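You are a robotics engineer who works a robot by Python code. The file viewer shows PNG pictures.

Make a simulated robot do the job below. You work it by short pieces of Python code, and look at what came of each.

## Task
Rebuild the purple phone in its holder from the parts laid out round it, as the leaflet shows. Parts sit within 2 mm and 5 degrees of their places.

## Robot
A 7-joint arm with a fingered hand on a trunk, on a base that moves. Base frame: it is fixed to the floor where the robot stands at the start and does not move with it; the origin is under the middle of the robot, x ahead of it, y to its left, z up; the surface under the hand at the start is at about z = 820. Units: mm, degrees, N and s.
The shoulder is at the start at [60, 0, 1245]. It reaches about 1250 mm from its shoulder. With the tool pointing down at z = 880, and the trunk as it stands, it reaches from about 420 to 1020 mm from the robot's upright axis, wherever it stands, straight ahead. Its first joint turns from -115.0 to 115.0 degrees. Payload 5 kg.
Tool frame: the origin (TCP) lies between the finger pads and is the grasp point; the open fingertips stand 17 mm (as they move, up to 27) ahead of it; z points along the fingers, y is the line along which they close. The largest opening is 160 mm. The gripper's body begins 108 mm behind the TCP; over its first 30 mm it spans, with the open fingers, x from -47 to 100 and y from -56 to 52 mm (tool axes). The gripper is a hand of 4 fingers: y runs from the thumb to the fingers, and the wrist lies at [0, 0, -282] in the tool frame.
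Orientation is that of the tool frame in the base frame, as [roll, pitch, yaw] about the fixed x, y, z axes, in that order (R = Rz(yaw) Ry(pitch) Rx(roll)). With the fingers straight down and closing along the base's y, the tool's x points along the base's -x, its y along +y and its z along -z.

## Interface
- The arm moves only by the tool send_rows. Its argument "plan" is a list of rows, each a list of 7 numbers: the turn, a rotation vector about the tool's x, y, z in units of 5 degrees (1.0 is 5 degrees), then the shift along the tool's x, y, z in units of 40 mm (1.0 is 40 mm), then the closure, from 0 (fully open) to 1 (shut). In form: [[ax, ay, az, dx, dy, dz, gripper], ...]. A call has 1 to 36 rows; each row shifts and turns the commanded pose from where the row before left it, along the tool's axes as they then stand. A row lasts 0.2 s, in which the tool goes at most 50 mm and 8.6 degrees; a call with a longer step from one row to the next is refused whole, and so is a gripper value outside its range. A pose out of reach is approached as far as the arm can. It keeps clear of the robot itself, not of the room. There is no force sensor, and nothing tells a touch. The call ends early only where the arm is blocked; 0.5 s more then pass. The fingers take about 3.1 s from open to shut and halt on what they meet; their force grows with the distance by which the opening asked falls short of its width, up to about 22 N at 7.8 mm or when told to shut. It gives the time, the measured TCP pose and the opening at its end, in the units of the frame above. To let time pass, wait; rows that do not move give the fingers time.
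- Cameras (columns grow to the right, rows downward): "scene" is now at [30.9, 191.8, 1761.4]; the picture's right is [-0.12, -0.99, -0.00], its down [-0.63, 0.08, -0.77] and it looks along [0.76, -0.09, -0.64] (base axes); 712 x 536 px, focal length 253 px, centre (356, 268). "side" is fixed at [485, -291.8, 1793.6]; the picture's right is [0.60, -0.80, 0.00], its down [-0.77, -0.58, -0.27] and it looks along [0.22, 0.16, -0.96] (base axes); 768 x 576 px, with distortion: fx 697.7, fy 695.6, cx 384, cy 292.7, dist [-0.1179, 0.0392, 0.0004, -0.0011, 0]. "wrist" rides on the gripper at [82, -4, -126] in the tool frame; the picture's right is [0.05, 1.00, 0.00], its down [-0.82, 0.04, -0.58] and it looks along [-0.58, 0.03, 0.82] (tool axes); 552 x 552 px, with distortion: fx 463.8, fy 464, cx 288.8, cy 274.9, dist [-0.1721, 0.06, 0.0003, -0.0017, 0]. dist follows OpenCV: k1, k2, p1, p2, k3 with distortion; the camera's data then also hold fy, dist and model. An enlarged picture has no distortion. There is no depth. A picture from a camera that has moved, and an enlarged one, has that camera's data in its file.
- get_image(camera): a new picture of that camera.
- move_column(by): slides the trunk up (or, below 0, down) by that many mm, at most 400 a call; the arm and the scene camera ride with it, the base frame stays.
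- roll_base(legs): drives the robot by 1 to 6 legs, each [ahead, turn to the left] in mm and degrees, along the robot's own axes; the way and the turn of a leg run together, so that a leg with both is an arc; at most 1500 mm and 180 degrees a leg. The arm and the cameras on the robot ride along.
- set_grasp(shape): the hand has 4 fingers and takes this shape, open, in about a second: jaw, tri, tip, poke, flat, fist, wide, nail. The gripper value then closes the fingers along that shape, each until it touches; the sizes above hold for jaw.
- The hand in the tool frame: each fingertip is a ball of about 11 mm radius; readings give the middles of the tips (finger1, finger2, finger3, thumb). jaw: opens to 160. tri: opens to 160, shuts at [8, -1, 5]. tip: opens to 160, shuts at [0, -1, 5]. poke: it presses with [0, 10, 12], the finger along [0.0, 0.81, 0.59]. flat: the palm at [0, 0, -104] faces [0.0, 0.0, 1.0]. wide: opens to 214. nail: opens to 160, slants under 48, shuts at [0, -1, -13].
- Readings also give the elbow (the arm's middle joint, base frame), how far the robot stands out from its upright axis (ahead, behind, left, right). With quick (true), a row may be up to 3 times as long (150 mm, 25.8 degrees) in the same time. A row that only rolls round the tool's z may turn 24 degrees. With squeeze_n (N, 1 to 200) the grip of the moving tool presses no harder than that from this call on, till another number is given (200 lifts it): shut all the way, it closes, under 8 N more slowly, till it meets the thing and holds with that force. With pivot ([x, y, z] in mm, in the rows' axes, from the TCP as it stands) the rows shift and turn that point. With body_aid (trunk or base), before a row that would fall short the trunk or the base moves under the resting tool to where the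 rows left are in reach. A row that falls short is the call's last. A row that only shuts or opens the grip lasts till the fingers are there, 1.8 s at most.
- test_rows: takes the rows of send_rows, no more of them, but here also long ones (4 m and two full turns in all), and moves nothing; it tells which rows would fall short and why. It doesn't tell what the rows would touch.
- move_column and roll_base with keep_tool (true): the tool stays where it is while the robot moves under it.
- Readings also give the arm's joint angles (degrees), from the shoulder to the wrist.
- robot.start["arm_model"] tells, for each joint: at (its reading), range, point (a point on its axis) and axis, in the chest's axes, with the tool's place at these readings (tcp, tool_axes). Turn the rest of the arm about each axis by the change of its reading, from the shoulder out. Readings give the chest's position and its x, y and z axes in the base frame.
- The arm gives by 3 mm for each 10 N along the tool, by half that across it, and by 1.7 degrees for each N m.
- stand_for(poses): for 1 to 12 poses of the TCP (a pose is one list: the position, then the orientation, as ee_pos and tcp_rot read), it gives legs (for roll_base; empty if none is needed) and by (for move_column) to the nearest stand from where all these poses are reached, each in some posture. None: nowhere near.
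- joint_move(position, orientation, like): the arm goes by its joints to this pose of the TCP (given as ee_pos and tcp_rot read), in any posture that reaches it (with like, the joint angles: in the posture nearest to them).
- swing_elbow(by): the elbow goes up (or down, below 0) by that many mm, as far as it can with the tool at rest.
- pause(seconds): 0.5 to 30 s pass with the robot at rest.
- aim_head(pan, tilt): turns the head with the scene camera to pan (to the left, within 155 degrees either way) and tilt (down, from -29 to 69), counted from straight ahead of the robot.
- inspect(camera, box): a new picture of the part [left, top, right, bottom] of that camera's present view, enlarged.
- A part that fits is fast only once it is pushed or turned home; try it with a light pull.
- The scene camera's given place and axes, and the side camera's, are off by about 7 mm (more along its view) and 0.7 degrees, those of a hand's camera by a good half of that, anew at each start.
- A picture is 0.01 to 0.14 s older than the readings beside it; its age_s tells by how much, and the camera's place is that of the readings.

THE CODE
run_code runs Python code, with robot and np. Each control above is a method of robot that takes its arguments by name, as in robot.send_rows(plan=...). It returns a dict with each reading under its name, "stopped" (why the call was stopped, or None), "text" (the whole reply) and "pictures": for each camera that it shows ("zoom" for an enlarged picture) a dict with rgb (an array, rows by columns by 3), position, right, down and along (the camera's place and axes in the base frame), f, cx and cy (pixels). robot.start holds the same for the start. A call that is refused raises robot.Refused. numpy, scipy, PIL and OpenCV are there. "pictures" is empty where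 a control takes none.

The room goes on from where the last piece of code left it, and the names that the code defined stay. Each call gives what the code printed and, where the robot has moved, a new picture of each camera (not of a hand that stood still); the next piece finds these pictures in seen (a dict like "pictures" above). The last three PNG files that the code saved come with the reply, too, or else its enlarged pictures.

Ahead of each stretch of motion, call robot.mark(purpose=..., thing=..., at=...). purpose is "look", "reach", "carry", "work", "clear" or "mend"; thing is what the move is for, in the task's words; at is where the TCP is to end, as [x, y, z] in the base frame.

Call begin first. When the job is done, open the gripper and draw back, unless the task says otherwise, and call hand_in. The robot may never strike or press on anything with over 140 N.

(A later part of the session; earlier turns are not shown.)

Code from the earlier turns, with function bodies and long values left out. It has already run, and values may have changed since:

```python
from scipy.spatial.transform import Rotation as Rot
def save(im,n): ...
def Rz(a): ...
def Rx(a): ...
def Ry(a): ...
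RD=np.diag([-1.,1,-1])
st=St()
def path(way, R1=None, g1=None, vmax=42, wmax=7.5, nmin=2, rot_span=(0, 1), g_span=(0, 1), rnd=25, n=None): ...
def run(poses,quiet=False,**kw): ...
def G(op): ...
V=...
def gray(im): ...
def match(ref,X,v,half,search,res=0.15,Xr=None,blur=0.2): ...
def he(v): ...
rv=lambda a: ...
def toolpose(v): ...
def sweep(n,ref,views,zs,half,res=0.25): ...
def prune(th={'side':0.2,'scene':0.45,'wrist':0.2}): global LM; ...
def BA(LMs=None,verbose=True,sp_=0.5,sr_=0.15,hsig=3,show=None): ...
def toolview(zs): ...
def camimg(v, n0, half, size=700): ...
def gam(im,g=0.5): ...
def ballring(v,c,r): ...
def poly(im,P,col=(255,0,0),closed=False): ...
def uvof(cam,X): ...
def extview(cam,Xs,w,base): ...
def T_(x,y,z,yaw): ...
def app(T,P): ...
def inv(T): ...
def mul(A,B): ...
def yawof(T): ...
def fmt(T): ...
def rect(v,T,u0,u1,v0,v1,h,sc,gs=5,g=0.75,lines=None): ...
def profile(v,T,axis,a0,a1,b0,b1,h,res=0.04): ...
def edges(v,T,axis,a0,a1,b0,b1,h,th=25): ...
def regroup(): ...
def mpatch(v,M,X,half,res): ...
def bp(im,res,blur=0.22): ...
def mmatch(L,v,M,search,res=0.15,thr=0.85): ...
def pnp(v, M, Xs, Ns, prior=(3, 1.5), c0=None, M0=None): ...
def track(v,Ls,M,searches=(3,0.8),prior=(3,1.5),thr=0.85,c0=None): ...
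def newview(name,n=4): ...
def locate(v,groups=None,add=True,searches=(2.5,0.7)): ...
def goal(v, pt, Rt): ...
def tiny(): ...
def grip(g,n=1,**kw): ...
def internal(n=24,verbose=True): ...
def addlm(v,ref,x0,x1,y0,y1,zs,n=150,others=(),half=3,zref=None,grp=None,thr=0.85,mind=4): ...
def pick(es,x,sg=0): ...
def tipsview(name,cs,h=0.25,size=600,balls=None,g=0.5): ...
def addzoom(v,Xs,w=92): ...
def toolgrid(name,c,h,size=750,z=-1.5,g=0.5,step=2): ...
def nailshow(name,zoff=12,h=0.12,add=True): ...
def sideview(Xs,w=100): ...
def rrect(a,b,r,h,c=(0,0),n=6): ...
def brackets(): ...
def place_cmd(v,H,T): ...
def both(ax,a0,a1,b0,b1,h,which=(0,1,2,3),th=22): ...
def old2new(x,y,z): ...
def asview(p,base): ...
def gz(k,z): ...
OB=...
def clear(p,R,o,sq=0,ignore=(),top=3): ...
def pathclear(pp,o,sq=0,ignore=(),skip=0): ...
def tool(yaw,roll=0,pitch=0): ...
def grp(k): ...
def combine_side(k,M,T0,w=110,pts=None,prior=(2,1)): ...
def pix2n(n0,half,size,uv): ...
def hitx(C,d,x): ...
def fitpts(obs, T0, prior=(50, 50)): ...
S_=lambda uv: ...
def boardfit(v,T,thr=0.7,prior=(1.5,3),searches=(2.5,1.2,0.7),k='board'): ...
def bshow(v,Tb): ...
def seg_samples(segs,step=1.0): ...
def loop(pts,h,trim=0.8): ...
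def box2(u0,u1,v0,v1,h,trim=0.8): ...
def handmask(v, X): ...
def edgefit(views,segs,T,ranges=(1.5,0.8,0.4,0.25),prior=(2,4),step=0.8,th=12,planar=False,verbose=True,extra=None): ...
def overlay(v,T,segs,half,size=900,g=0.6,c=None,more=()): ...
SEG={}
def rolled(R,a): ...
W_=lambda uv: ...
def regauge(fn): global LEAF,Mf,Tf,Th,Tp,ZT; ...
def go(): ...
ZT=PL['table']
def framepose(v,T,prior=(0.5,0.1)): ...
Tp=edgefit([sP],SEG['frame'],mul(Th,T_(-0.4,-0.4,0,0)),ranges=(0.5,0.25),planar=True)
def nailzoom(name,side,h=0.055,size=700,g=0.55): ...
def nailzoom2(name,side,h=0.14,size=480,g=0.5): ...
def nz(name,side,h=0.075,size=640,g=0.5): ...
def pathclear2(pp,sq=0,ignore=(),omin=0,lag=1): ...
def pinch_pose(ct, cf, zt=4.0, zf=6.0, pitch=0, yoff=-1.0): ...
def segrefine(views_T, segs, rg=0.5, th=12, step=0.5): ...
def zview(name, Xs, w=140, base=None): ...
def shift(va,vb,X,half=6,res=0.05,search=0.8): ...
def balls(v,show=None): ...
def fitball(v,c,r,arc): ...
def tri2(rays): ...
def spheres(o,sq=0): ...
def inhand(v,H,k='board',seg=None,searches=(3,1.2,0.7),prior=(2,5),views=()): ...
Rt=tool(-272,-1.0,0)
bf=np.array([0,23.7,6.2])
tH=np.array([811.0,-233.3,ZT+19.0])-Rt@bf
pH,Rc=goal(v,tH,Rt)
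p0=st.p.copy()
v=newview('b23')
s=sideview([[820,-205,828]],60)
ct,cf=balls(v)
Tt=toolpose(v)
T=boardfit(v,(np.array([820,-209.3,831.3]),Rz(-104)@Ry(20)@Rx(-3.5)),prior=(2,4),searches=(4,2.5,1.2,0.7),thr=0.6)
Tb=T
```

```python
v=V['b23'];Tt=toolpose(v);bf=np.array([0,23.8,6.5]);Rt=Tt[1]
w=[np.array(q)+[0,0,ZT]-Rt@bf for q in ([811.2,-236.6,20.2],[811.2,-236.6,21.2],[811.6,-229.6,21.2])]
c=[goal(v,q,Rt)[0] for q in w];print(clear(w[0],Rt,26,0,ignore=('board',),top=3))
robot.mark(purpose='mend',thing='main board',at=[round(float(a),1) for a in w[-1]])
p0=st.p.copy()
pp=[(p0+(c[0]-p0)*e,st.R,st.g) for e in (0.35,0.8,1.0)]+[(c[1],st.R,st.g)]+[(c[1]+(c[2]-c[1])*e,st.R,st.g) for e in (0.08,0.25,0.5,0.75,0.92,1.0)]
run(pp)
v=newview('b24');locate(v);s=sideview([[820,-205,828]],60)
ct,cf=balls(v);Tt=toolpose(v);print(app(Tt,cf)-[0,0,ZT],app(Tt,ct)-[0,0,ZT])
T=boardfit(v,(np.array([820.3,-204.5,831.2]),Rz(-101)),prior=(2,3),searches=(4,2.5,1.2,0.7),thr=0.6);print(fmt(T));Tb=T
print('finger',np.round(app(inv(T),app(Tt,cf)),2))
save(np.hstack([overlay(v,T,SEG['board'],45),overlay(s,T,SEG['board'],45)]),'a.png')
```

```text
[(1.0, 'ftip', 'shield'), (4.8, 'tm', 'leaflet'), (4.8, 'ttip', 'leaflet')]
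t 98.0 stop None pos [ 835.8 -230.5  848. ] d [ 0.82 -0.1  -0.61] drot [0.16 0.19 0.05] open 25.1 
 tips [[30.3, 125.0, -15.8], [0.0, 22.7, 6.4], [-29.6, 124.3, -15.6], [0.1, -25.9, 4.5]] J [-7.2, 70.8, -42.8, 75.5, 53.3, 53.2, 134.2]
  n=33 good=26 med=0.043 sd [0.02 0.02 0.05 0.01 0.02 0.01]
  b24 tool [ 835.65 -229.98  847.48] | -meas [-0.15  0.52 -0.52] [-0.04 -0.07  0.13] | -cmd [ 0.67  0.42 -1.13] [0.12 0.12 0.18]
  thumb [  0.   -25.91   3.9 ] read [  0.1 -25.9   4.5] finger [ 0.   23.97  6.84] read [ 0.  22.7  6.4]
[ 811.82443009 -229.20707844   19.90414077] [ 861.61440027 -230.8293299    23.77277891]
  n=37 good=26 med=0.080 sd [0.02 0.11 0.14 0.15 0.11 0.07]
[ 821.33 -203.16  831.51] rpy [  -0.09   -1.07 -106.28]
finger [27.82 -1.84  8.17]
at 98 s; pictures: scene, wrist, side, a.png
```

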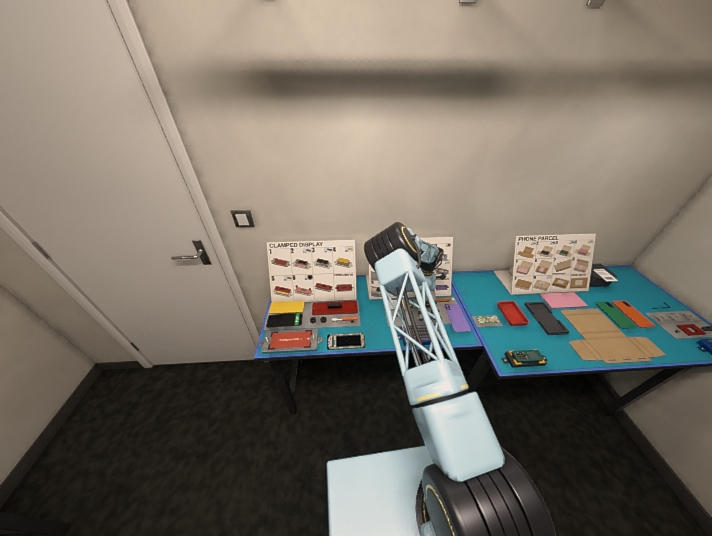

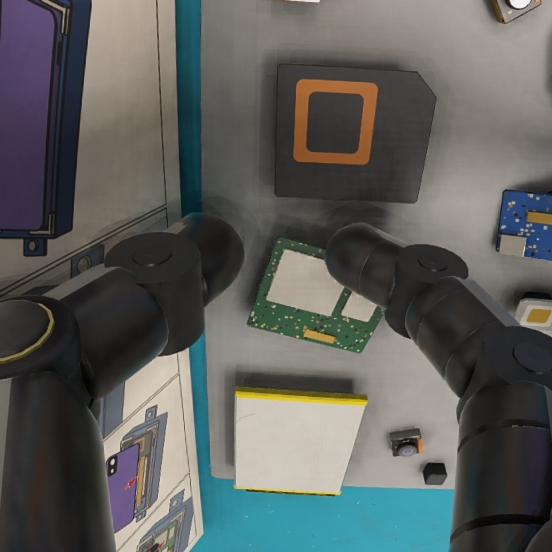

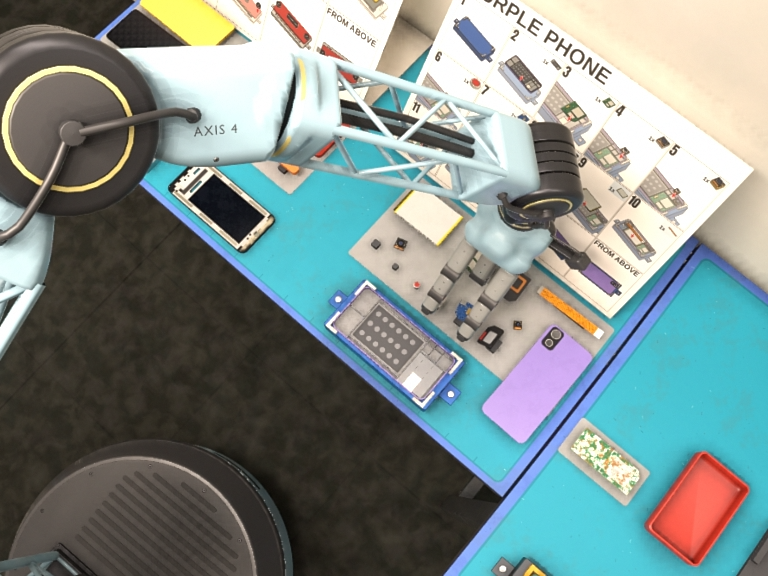

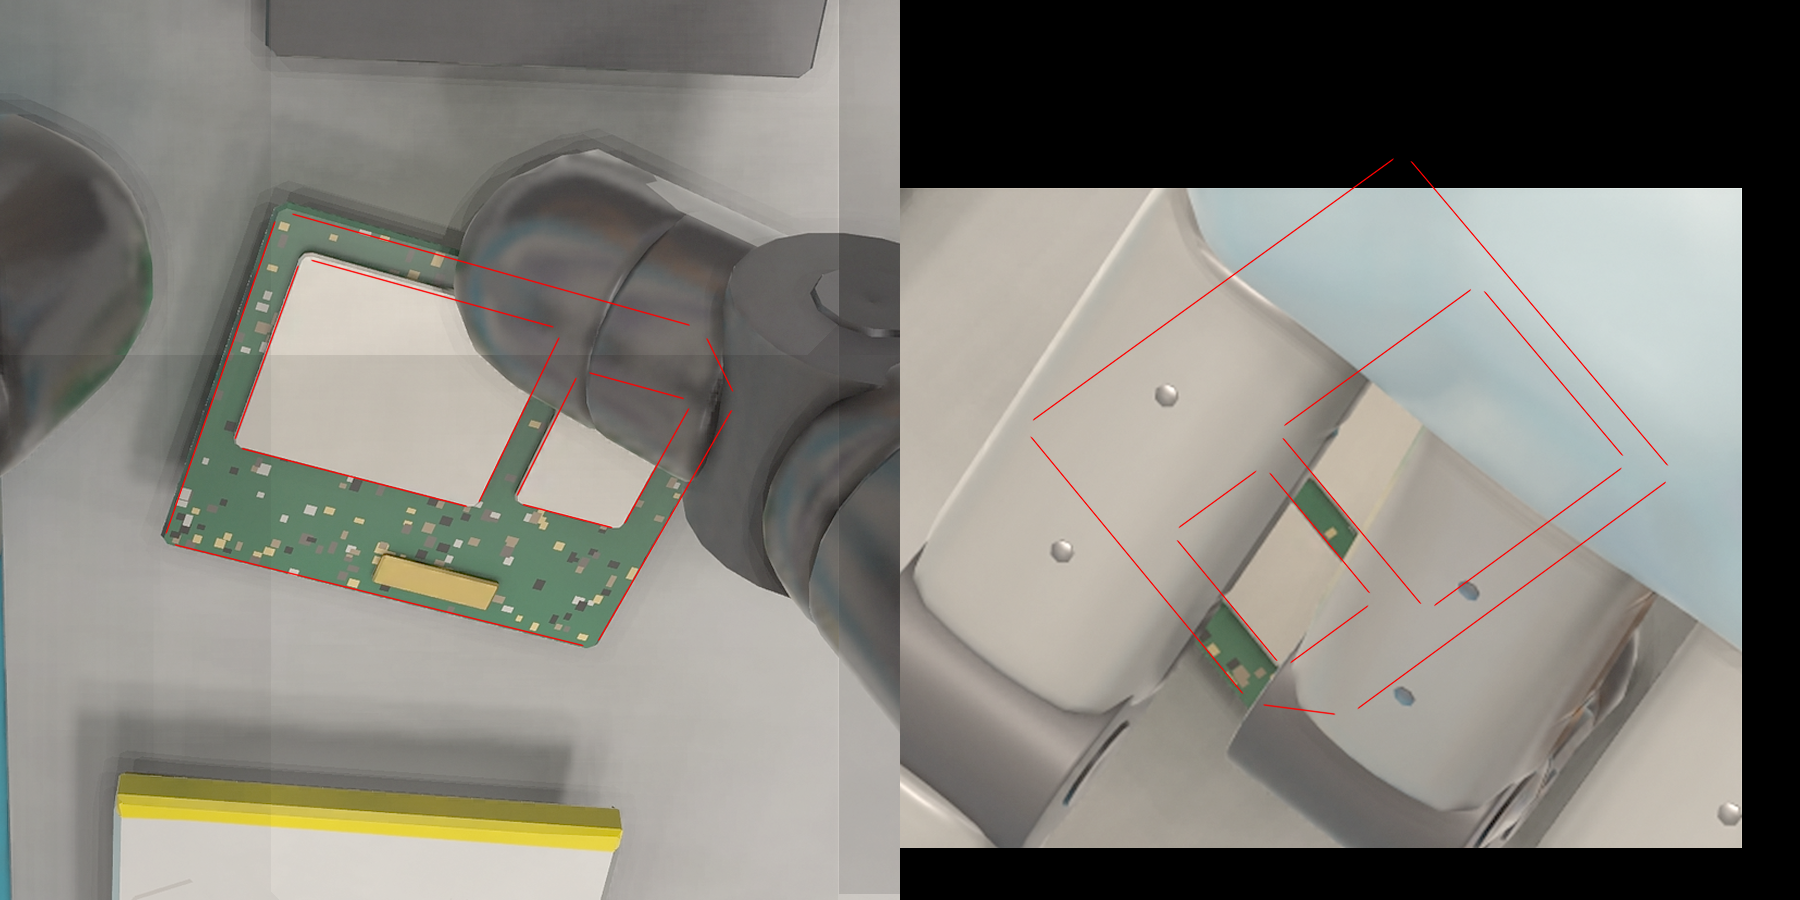

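```python
Tb=(np.array([821.3,-203.2,ZT+10.9]),Rz(-106.3));OB['board']=(Tb,21.6,24.3,12)
v=V['b24'];p0=st.p.copy()
Rn=tool(-196.3,0,0);top=np.array([821.5,-203.4,ZT+40])
pp=path([p0+[-0.5,-1.2,7],p0+[-4,4,14],top],Rn,None,n=18,rot_span=(0.15,1.0),rnd=4);pathclear2(pp[3:])
robot.mark(purpose='mend',thing='main board',at=[821.5,-203.4,round(ZT+15,1)])
run(pp,quiet=True)
r=robot.set_grasp(shape='nail');SHAPE='nail';st.g=0;st.last=r
pH=np.array([821.5,-203.4,ZT+15.5])
pp=[(top,Rn,G(160-121.5*e)) for e in (0.1,0.2,0.3,0.4,0.5,0.6,0.7,0.8)]
pp+=[(top+(pH-top)*e,Rn,G(o_)) for e,o_ in ((0.03,52),(0.12,44),(0.3,38.5),(0.55,38.5),(0.8,38.5),(0.95,38.5),(1,38.5))]
run(pp)
v=newview('b25');locate(v)
T=boardfit(v,Tb,prior=(1,1),searches=(2.5,1.2,0.7),thr=0.6);print(fmt(T))
ct,cf=balls(v,'b.png');Tt=toolpose(v)
print('thumb in board',np.round(app(inv(T),app(Tt,ct)),2),'finger',np.round(app(inv(T),app(Tt,cf)),2))
save(overlay(v,T,SEG['board'],50),'a.png')
```

```text
path min [((5.6, 'ftip', 'board'), 0), ((8.2, 'ftip', 'board'), 1), ((10.7, 'ftip', 'board'), 2), ((10.8, 'ftip', 'board'), 14)] rows 15
t 110.5 stop None pos [ 821.3 -203.   834.8] d [-0.2   0.4  -0.99] drot [ 0.12  0.07 -0.2 ] open 39.5 
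 tips [[30.4, 120.5, -9.3], [0.7, 30.4, -12.4], [-29.6, 124.3, -15.6], [-0.7, -32.2, -14.5]] J [-2.4, 66.0, -29.0, 78.3, 38.2, 45.7, 67.4]
  n=36 good=28 med=0.041 sd [0.03 0.02 0.04 0.01 0.02 0.01]
  b25 tool [ 821.75 -203.02  835.36] | -meas [ 0.45 -0.02  0.56] [-0.07  0.04  0.01] | -cmd [ 0.25  0.38 -0.43] [ 0.06  0.11 -0.19]
  n=45 good=39 med=0.043 sd [0.05 0.02 0.08 0.09 0.1  0.04]
[ 821.51 -202.51  831.4 ] rpy [  -0.49    0.24 -106.72]
  thumb [  0.   -32.42 -13.75] read [ -0.7 -32.2 -14.5] finger [  0.    30.57 -11.77] read [  0.7  30.4 -12.4]
thumb in board [-32.07   0.13  17.59] finger [30.92  0.4  15.85]
at 111 s; pictures: scene, wrist, side, b.png, a.png
```

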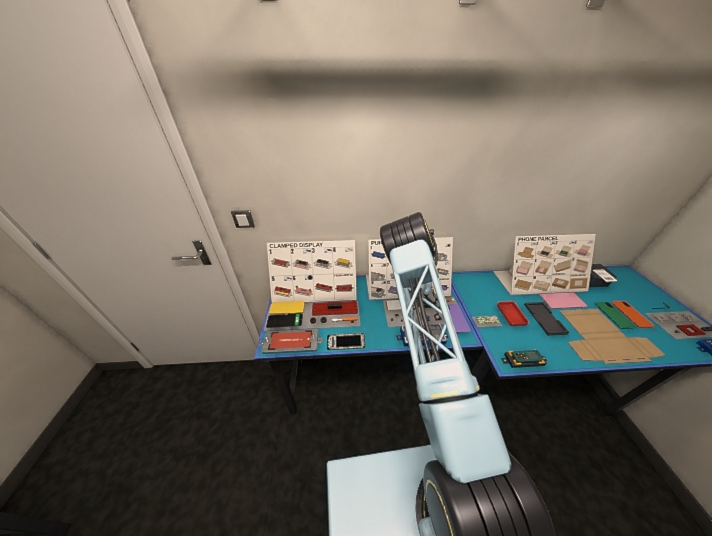

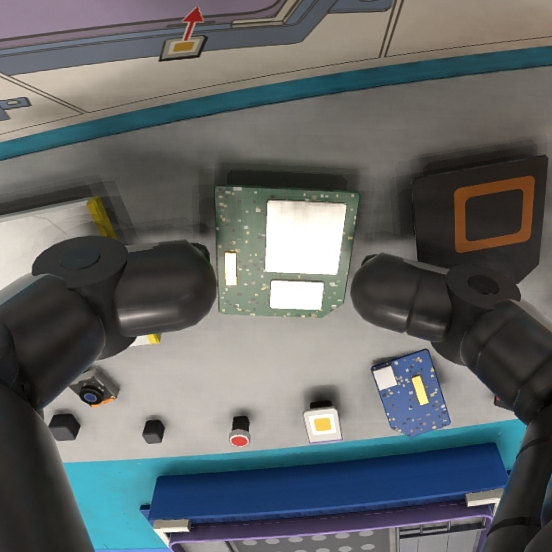

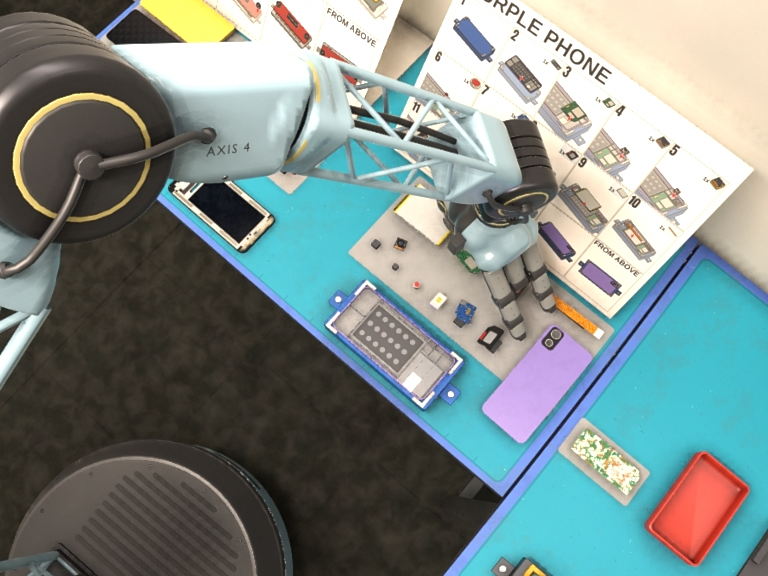

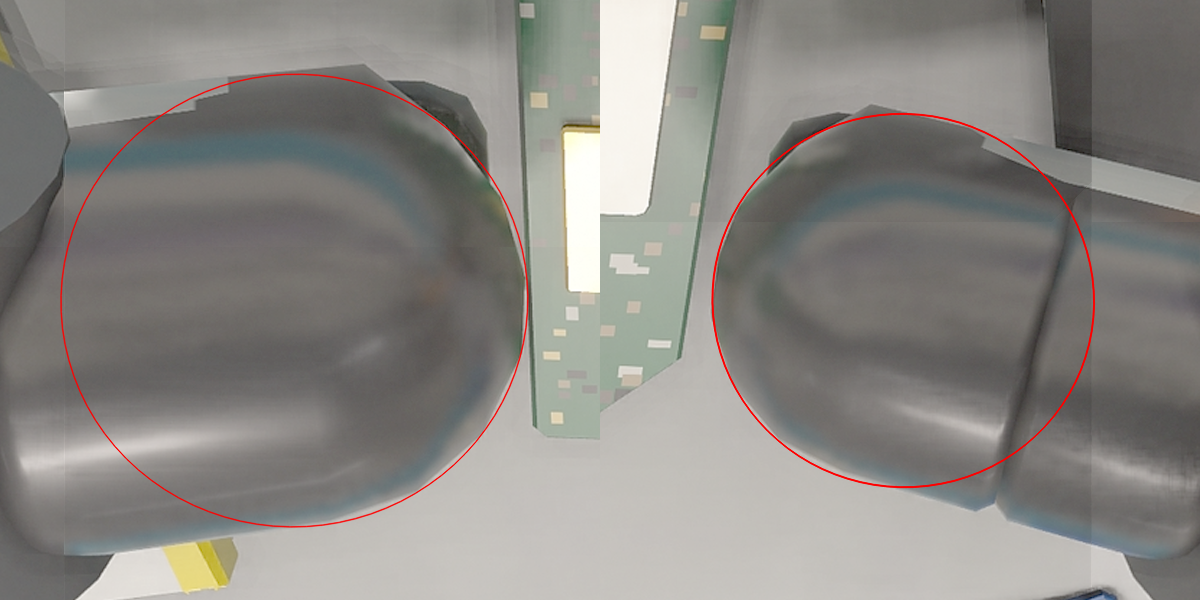

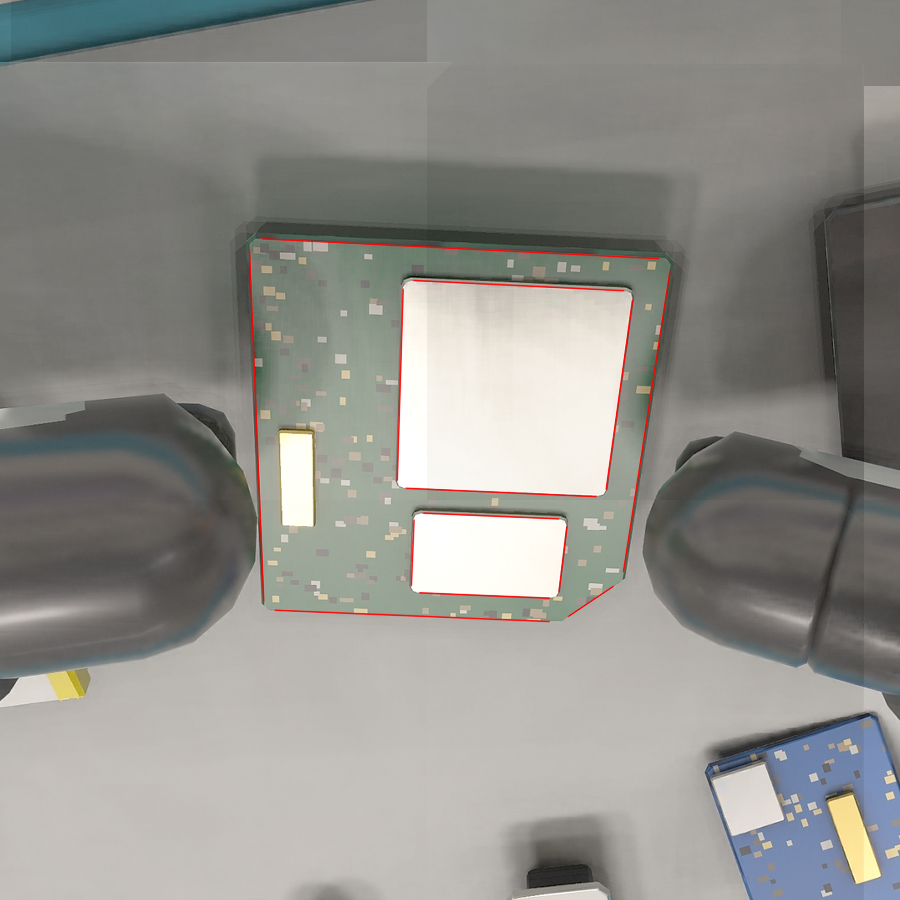

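```python
v=V['b25'];Tt=toolpose(v);Tb=(np.array([821.4,-202.5,ZT+10.95]),Rz(-106.7))
Rt=tool(-196.7,0,0);pt=app(Tb,[30.4,0.8,8.0])-Rt@cf;pc,Rc=goal(v,pt,Rt);print(pt,clear(pt,Rt,39,0,ignore=('board',),top=4))
robot.mark(purpose='reach',thing='main board',at=[round(float(a),1) for a in pt])
run(path([pc],Rc,n=4))
def look(name,T0,k='board',searches=(2.5,1.2,0.7),prior=(1,2),half=50,show=True):
    global ct,cf,v,Tt
    v=newview(name);locate(v);Tt=toolpose(v)
    T=boardfit(v,T0,prior=prior,searches=searches,thr=0.6,k=k);print(k,fmt(T))
    ct,cf=balls(v)
    print('thumb in part',np.round(app(inv(T),app(Tt,ct)),2),'finger',np.round(app(inv(T),app(Tt,cf)),2))
    if show:
        save(overlay(v,T,SEG[k],half),'a.png');addzoom(v,[app(Tt,ct+[2,6,10]),app(Tt,cf+[2,-6,10])])
        tv=toolview(v.zs);save(gam(np.hstack([camimg(tv,tv.nrm(c_),0.075,700)[0] for c_ in (ct+[2,7,11],cf+[2,-5,9])]),0.55),'b.png')
    return T
T=look('b26',Tb)
```

```text
[ 822.21388372 -202.57114359  827.47545795] [(-2.2, 'tk', 'batt'), (-1.2, 'spare', 'spk'), (1.1, 'fk', 'shield'), (4.1, 'ftip', 'shield')]
t 111.6 stop None pos [ 823.  -203.2  827.3] d [ 1.04 -0.25 -0.61] drot [0.28 0.15 0.01] open 39.5 
 tips [[30.4, 120.5, -9.3], [0.7, 30.4, -12.4], [-29.6, 124.3, -15.6], [-0.7, -32.2, -14.5]] J [-2.2, 66.6, -28.7, 77.9, 38.4, 45.3, 67.3]
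  n=35 good=28 med=0.044 sd [0.03 0.02 0.04 0.01 0.02 0.01]
  b26 tool [ 822.26 -202.91  827.61] | -meas [-0.74  0.29  0.31] [-0.06  0.01 -0.04] | -cmd [ 0.3   0.04 -0.3 ] [ 0.21  0.16 -0.03]
  n=44 good=37 med=0.039 sd [0.06 0.02 0.09 0.09 0.1  0.04]
board [ 821.47 -202.53  831.32] rpy [  -0.6     0.38 -106.78]
  thumb [  0.   -32.42 -13.75] read [ -0.7 -32.2 -14.5] finger [  0.    30.52 -11.63] read [  0.7  30.4 -12.4]
thumb in part [-32.31   0.65   9.91] finger [30.64  0.93  8.05]
at 112 s; pictures: scene, wrist, side, a.png, b.png
```

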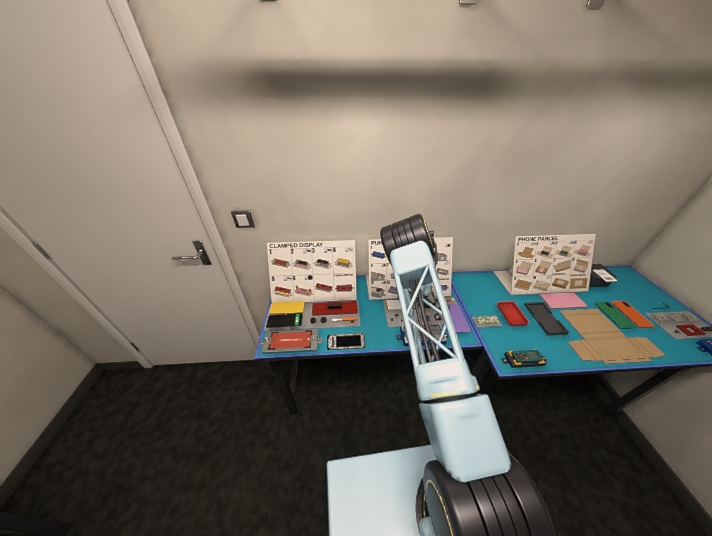

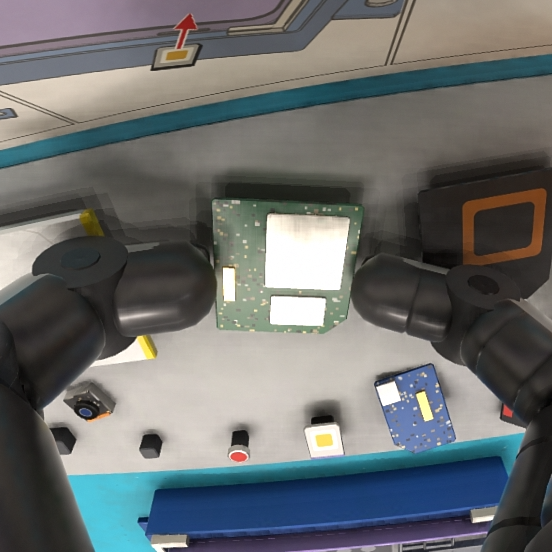

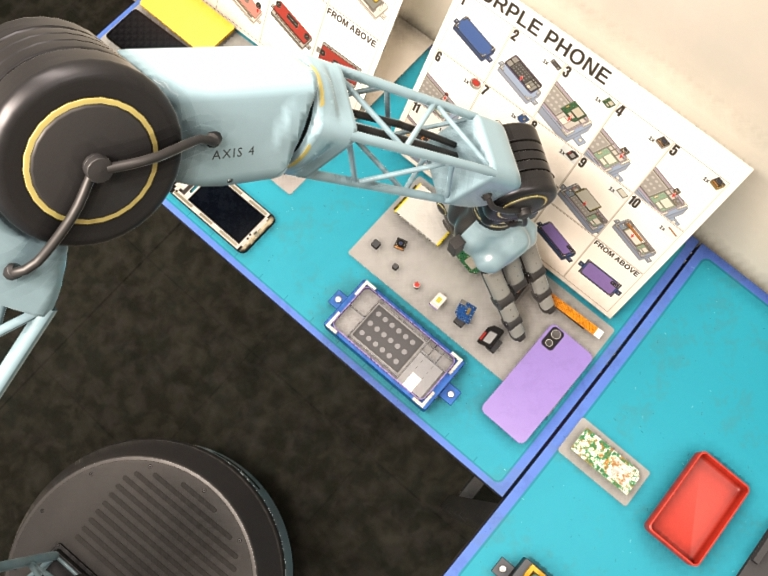

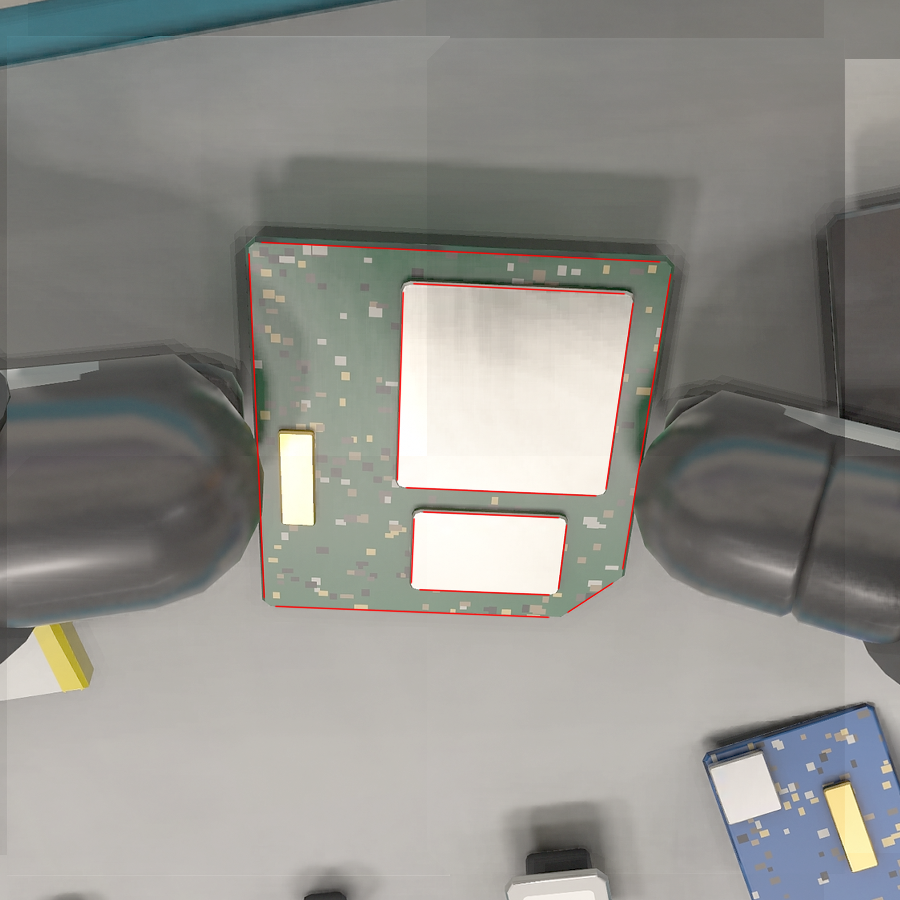

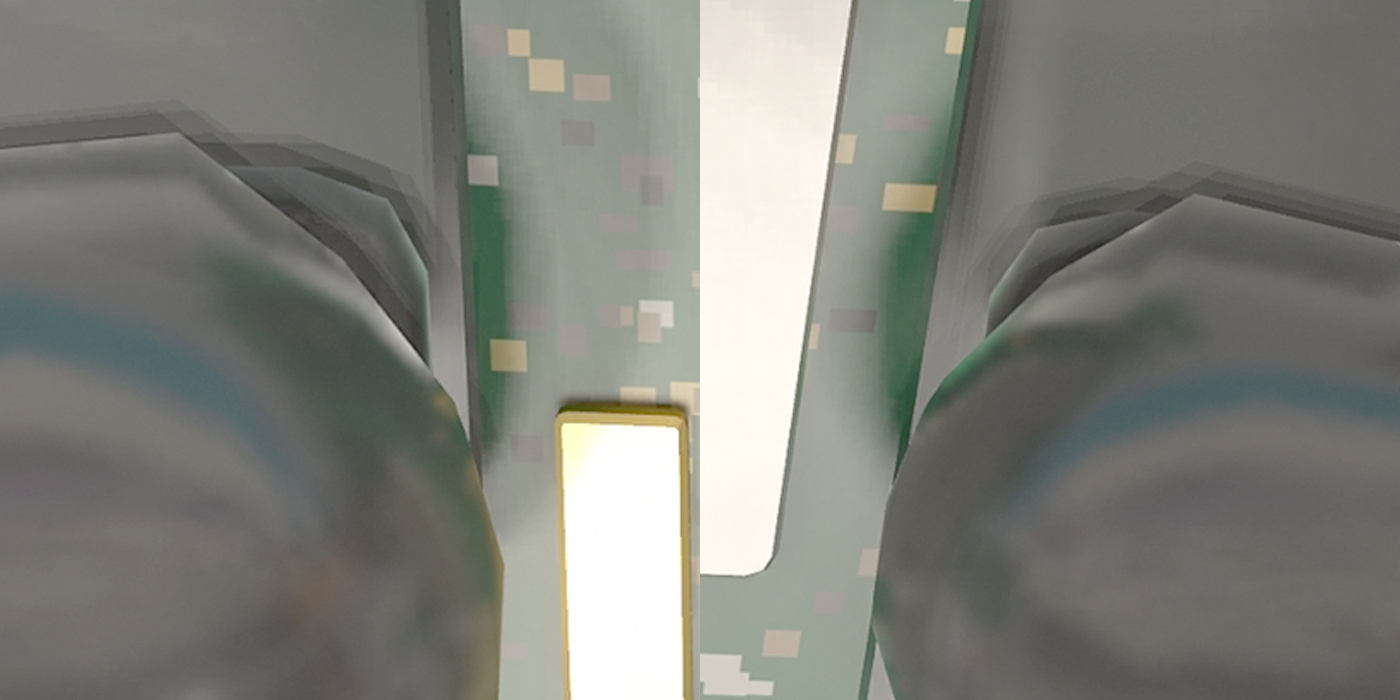

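```python
robot.mark(purpose='reach',thing='main board',at=[822.3,-202.9,827.6])
grip(G(32),1,squeeze_n=1.5)
T=look('b27',T,searches=(3,1.2,0.7),prior=(1.5,4))
```

```text
t 113.8 stop None pos [ 822.9 -202.8  827.5] d [ 0.94  0.15 -0.41] drot [0.28 0.15 0.01] open 34.5 
 tips [[29.5, 120.3, -10.5], [0.9, 26.2, -12.5], [-29.8, 118.1, -9.5], [0.8, -30.0, -14.3]] J [-2.2, 66.6, -28.6, 78.0, 38.4, 45.3, 67.3]
  n=34 good=30 med=0.043 sd [0.03 0.02 0.04 0.01 0.02 0.01]
  b27 tool [ 822.19 -202.7   827.69] | -meas [-0.71  0.1   0.19] [-0.07  0.02 -0.  ] | -cmd [ 0.23  0.26 -0.22] [0.2  0.17 0.  ]
  n=43 good=36 med=0.056 sd [0.06 0.02 0.09 0.09 0.09 0.04]
board [ 821.68 -201.64  831.39] rpy [   0.     -0.08 -106.8 ]
  thumb [  0.   -30.64 -13.25] read [  0.8 -30.  -14.3] finger [  0.    27.69 -11.58] read [  0.9  26.2 -12.5]
thumb in part [-29.74   0.65   9.66] finger [28.58  0.95  7.78]
at 114 s; pictures: scene, wrist, side, a.png, b.png
```

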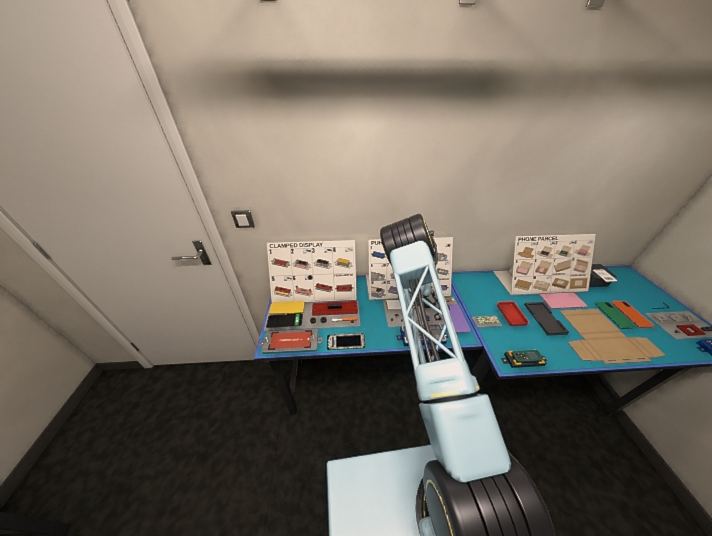

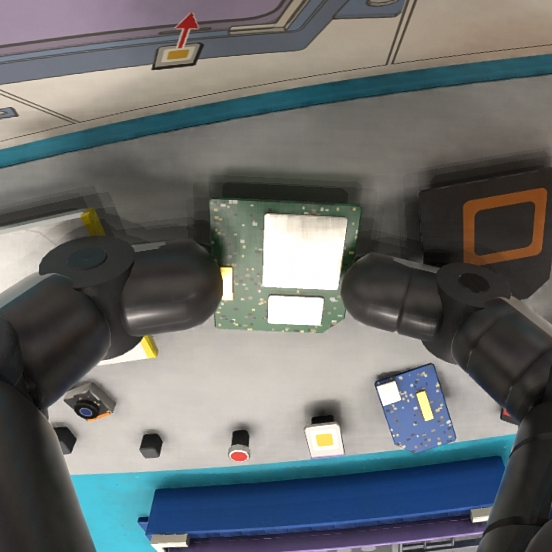

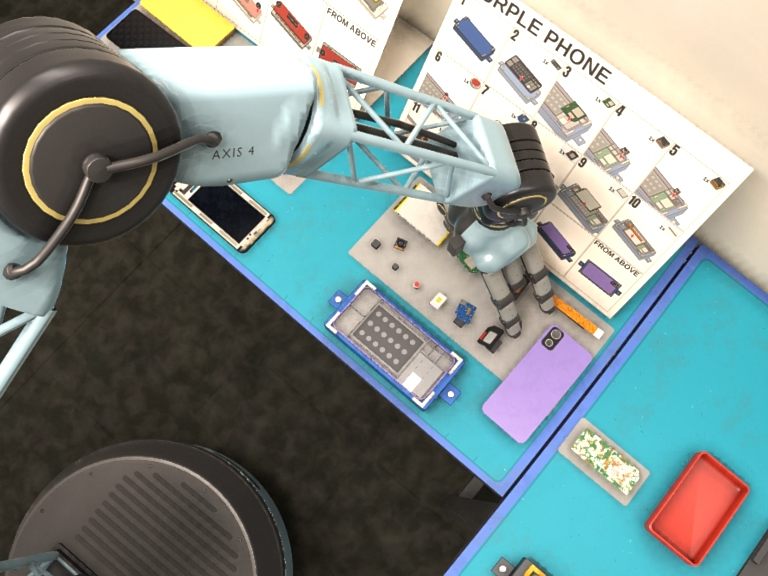

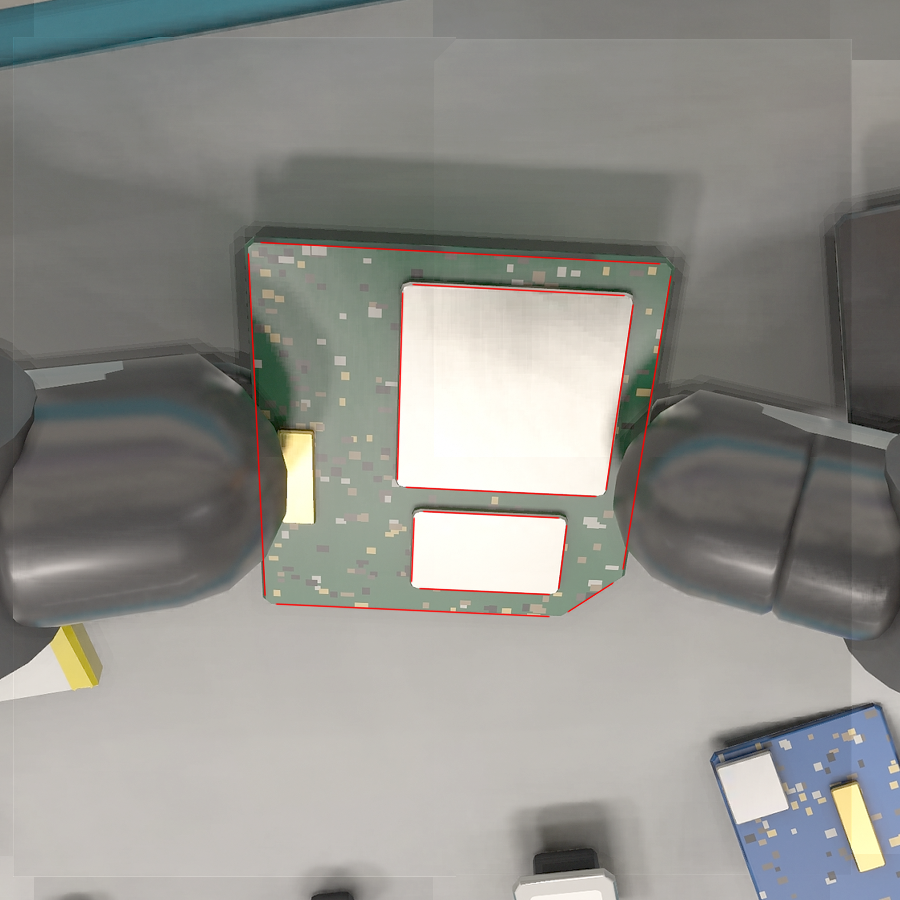

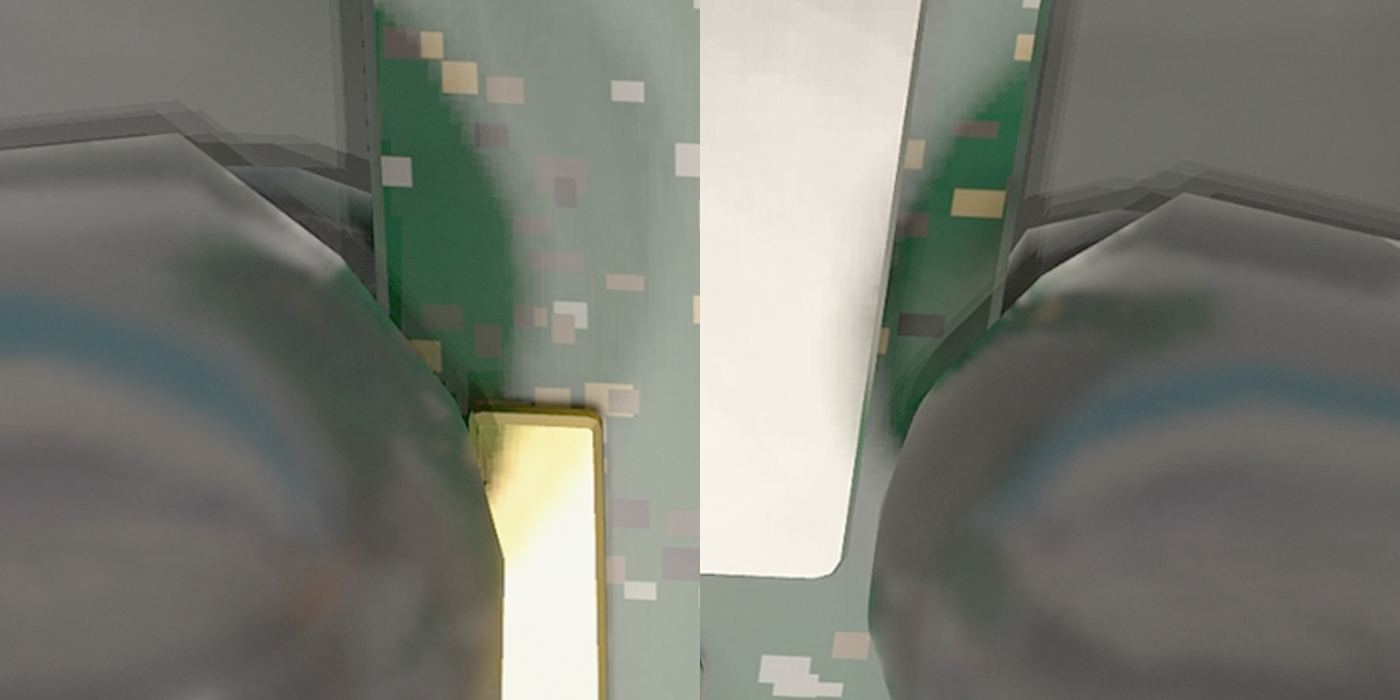

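```python
p0=st.p.copy();T27=T
robot.mark(purpose='carry',thing='main board',at=[822.2,-202.7,831.7])
run([(p0+[0,0,dz],st.R,st.g) for dz in (0.4,0.9,1.5,2.2,3.1,4.0)])
T=look('b28',(T27[0]+[0,0,2],T27[1]),searches=(4,2,1.2,0.7),prior=(2,5))
```

```text
t 115.4 stop None pos [ 820.5 -202.3  831.4] d [-1.46  0.65 -0.51] drot [0.18 0.18 0.01] open 32.4 
 tips [[29.3, 124.3, -15.4], [0.1, 26.6, -12.0], [-30.7, 122.6, -13.4], [0.0, -29.5, -14.0]] J [-2.3, 66.2, -28.8, 78.3, 38.3, 45.4, 67.3]
  n=33 good=28 med=0.043 sd [0.03 0.02 0.04 0.01 0.02 0.01]
  b28 tool [ 821.31 -203.18  831.14] | -meas [ 0.81 -0.88 -0.26] [-0.08  0.01 -0.02] | -cmd [-0.65 -0.23 -0.77] [ 0.1   0.19 -0.02]
  n=39 good=31 med=0.036 sd [0.07 0.03 0.1  0.1  0.1  0.04]
board [ 820.62 -202.71  834.23] rpy [   0.01    1.12 -106.69]
  thumb [  0.   -29.17 -13.85] read [  0.  -29.5 -14. ] finger [  0.    26.83 -11.63] read [  0.1  26.6 -12. ]
thumb in part [-29.11   0.73  10.2 ] finger [26.92  0.89  9.05]
at 115 s; pictures: scene, wrist, side, a.png, b.png
```

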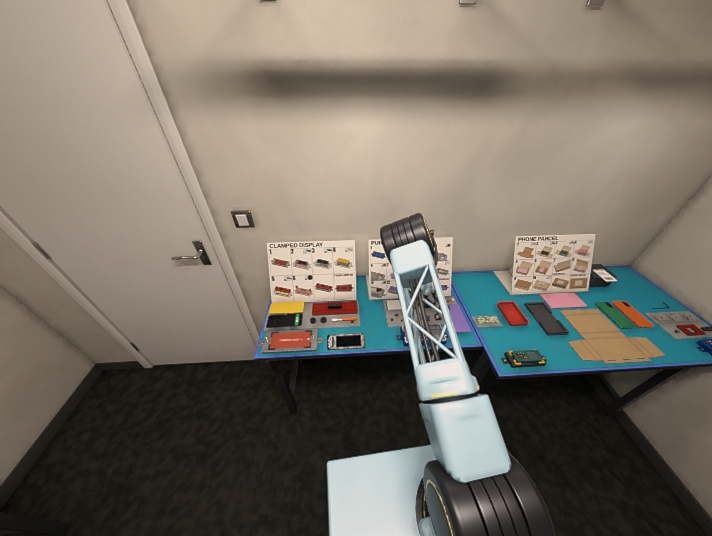

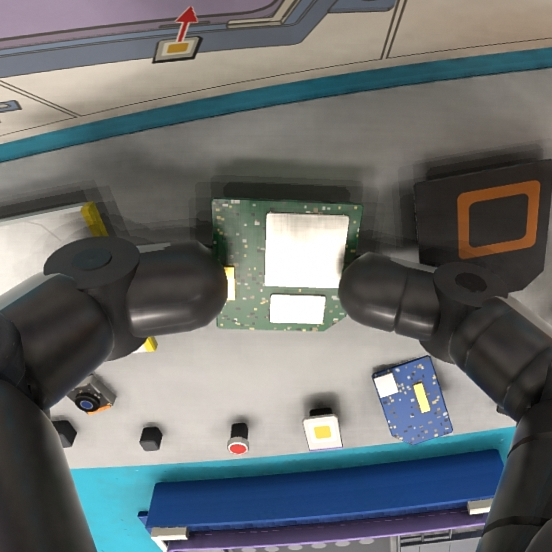

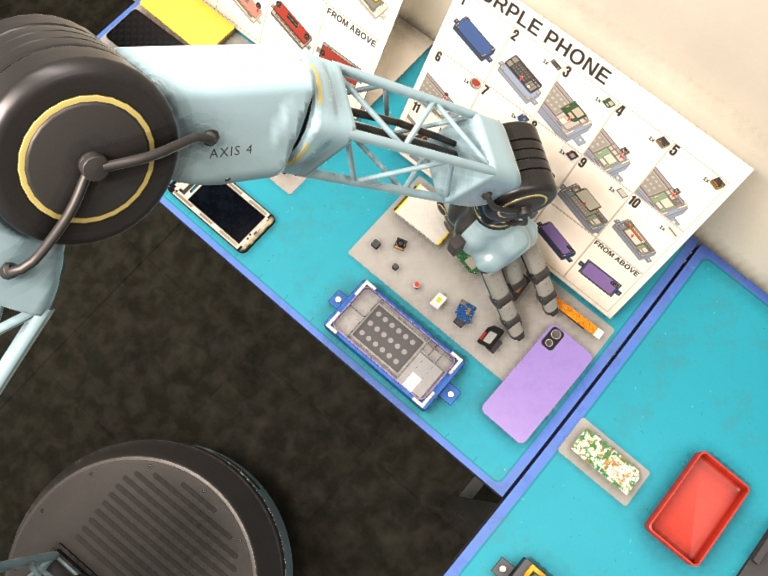

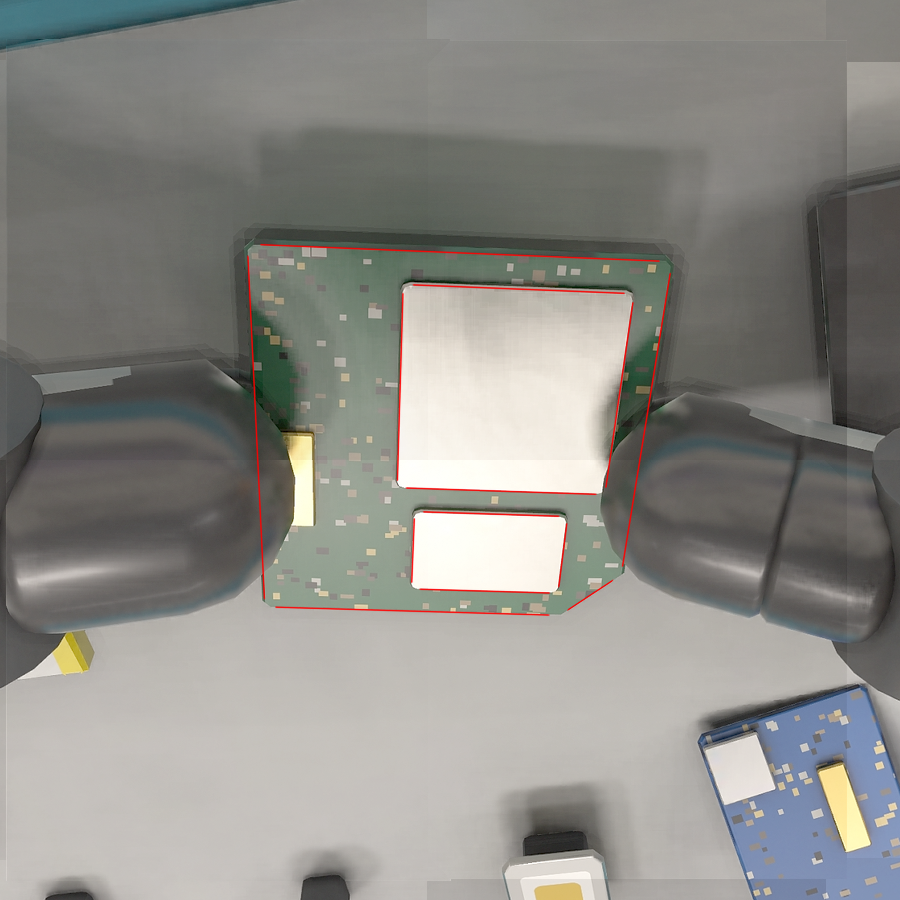

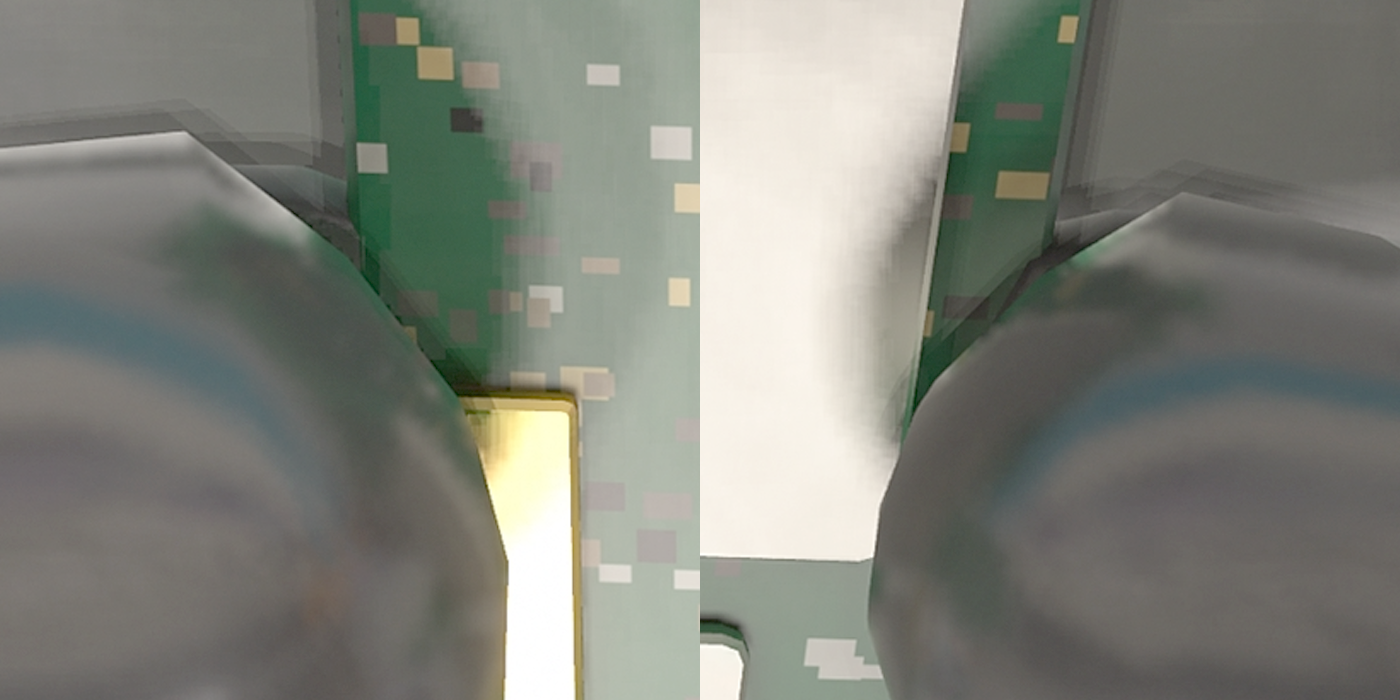

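```python
Hb=mul(inv(toolpose(v)),T);print(fmt(Hb))
Tgoal=mul(Tp,T_(58.3,-11.5,6.0,0))
Thov=(Tgoal[0]+[0,0,11.0],Tgoal[1]@Ry(-1.5))
pc,Rc=place_cmd(v,Hb,Thov);print(pc,np.round(Rot.from_matrix(Rc@RD.T).as_euler('ZXY',degrees=True),1))
p0=st.p.copy()
pp=path([p0+[0,0,38],pc+[25,8,14],pc+[0,0,8],pc],Rc,None,n=20,rot_span=(0.25,0.85),rnd=22)
pathclear(pp,32,ignore=('board',),skip=2)
robot.mark(purpose='carry',thing='main board',at=[round(float(a),1) for a in pc])
run(pp)
v=newview('b29');locate(v);Tt=toolpose(v)
T=boardfit(v,mul(Tt,Hb),prior=(1,2),searches=(2.5,1.2,0.7),thr=0.6);print('in hand',fmt(mul(inv(Tt),T)))
Tp2=framepose(v,Tp);print('frame',fmt(Tp2),fmt(Tp));print('board in frame',fmt(mul(inv(Tp2),T)))
ct,cf=balls(v)
save(overlay(v,T,SEG['board'],60,more=[(Tp2,SEG['frame'])]),'a.png')
```

```text
[-0.8  -0.26 -3.09] rpy [-179.9    -1.09   90.17]
[ 628.77878919 -243.21238566  860.87152677] [176.3   2.7   0.1]
path min [((4.9, 'ttip', 'frame'), 19), ((6.6, 'ttip', 'frame'), 18), ((11.2, 'ttip', 'frame'), 17)] rows 20
t 119.7 stop None pos [ 627.7 -243.3  861.1] d [-1.08 -0.09  0.23] drot [-0.    0.19 -0.13] open 32.1 
 tips [[29.3, 124.3, -15.4], [0.1, 26.6, -12.0], [-30.7, 122.6, -13.4], [0.0, -29.5, -14.0]] J [3.6, 50.3, -23.3, 109.9, 36.5, 26.1, 41.3]
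  n=13 good=10 med=0.055 sd [0.09 0.05 0.18 0.07 0.08 0.04]
  b29 tool [ 628.29 -243.05  860.43] | -meas [ 0.59  0.25 -0.67] [-0.08 -0.09  0.01] | -cmd [-0.49  0.16 -0.44] [-0.08  0.1  -0.11]
  n=4 good=3 med=0.039 sd [0.21 0.07 0.37 0.58 0.55 0.24]
in hand [-1.12 -1.33 -1.33] rpy [175.86  -6.03  90.62]
  n=29 good=29 med=0.032 sd [0.03 0.02 0.05 0.04 0.06 0.02]
frame [ 642.65 -185.76  845.43] rpy [  0.05  -0.22 -93.86] [ 642.76 -185.6   846.18] rpy [  0.     0.   -93.85]
board in frame [ 56.8  -11.57  16.04] rpy [-4.17  3.48 -0.54]
  thumb [  0.   -29.17 -13.98] read [  0.  -29.5 -14. ] finger [  0.    26.79 -11.77] read [  0.1  26.6 -12. ]
at 120 s; pictures: scene, wrist, side, a.png
```

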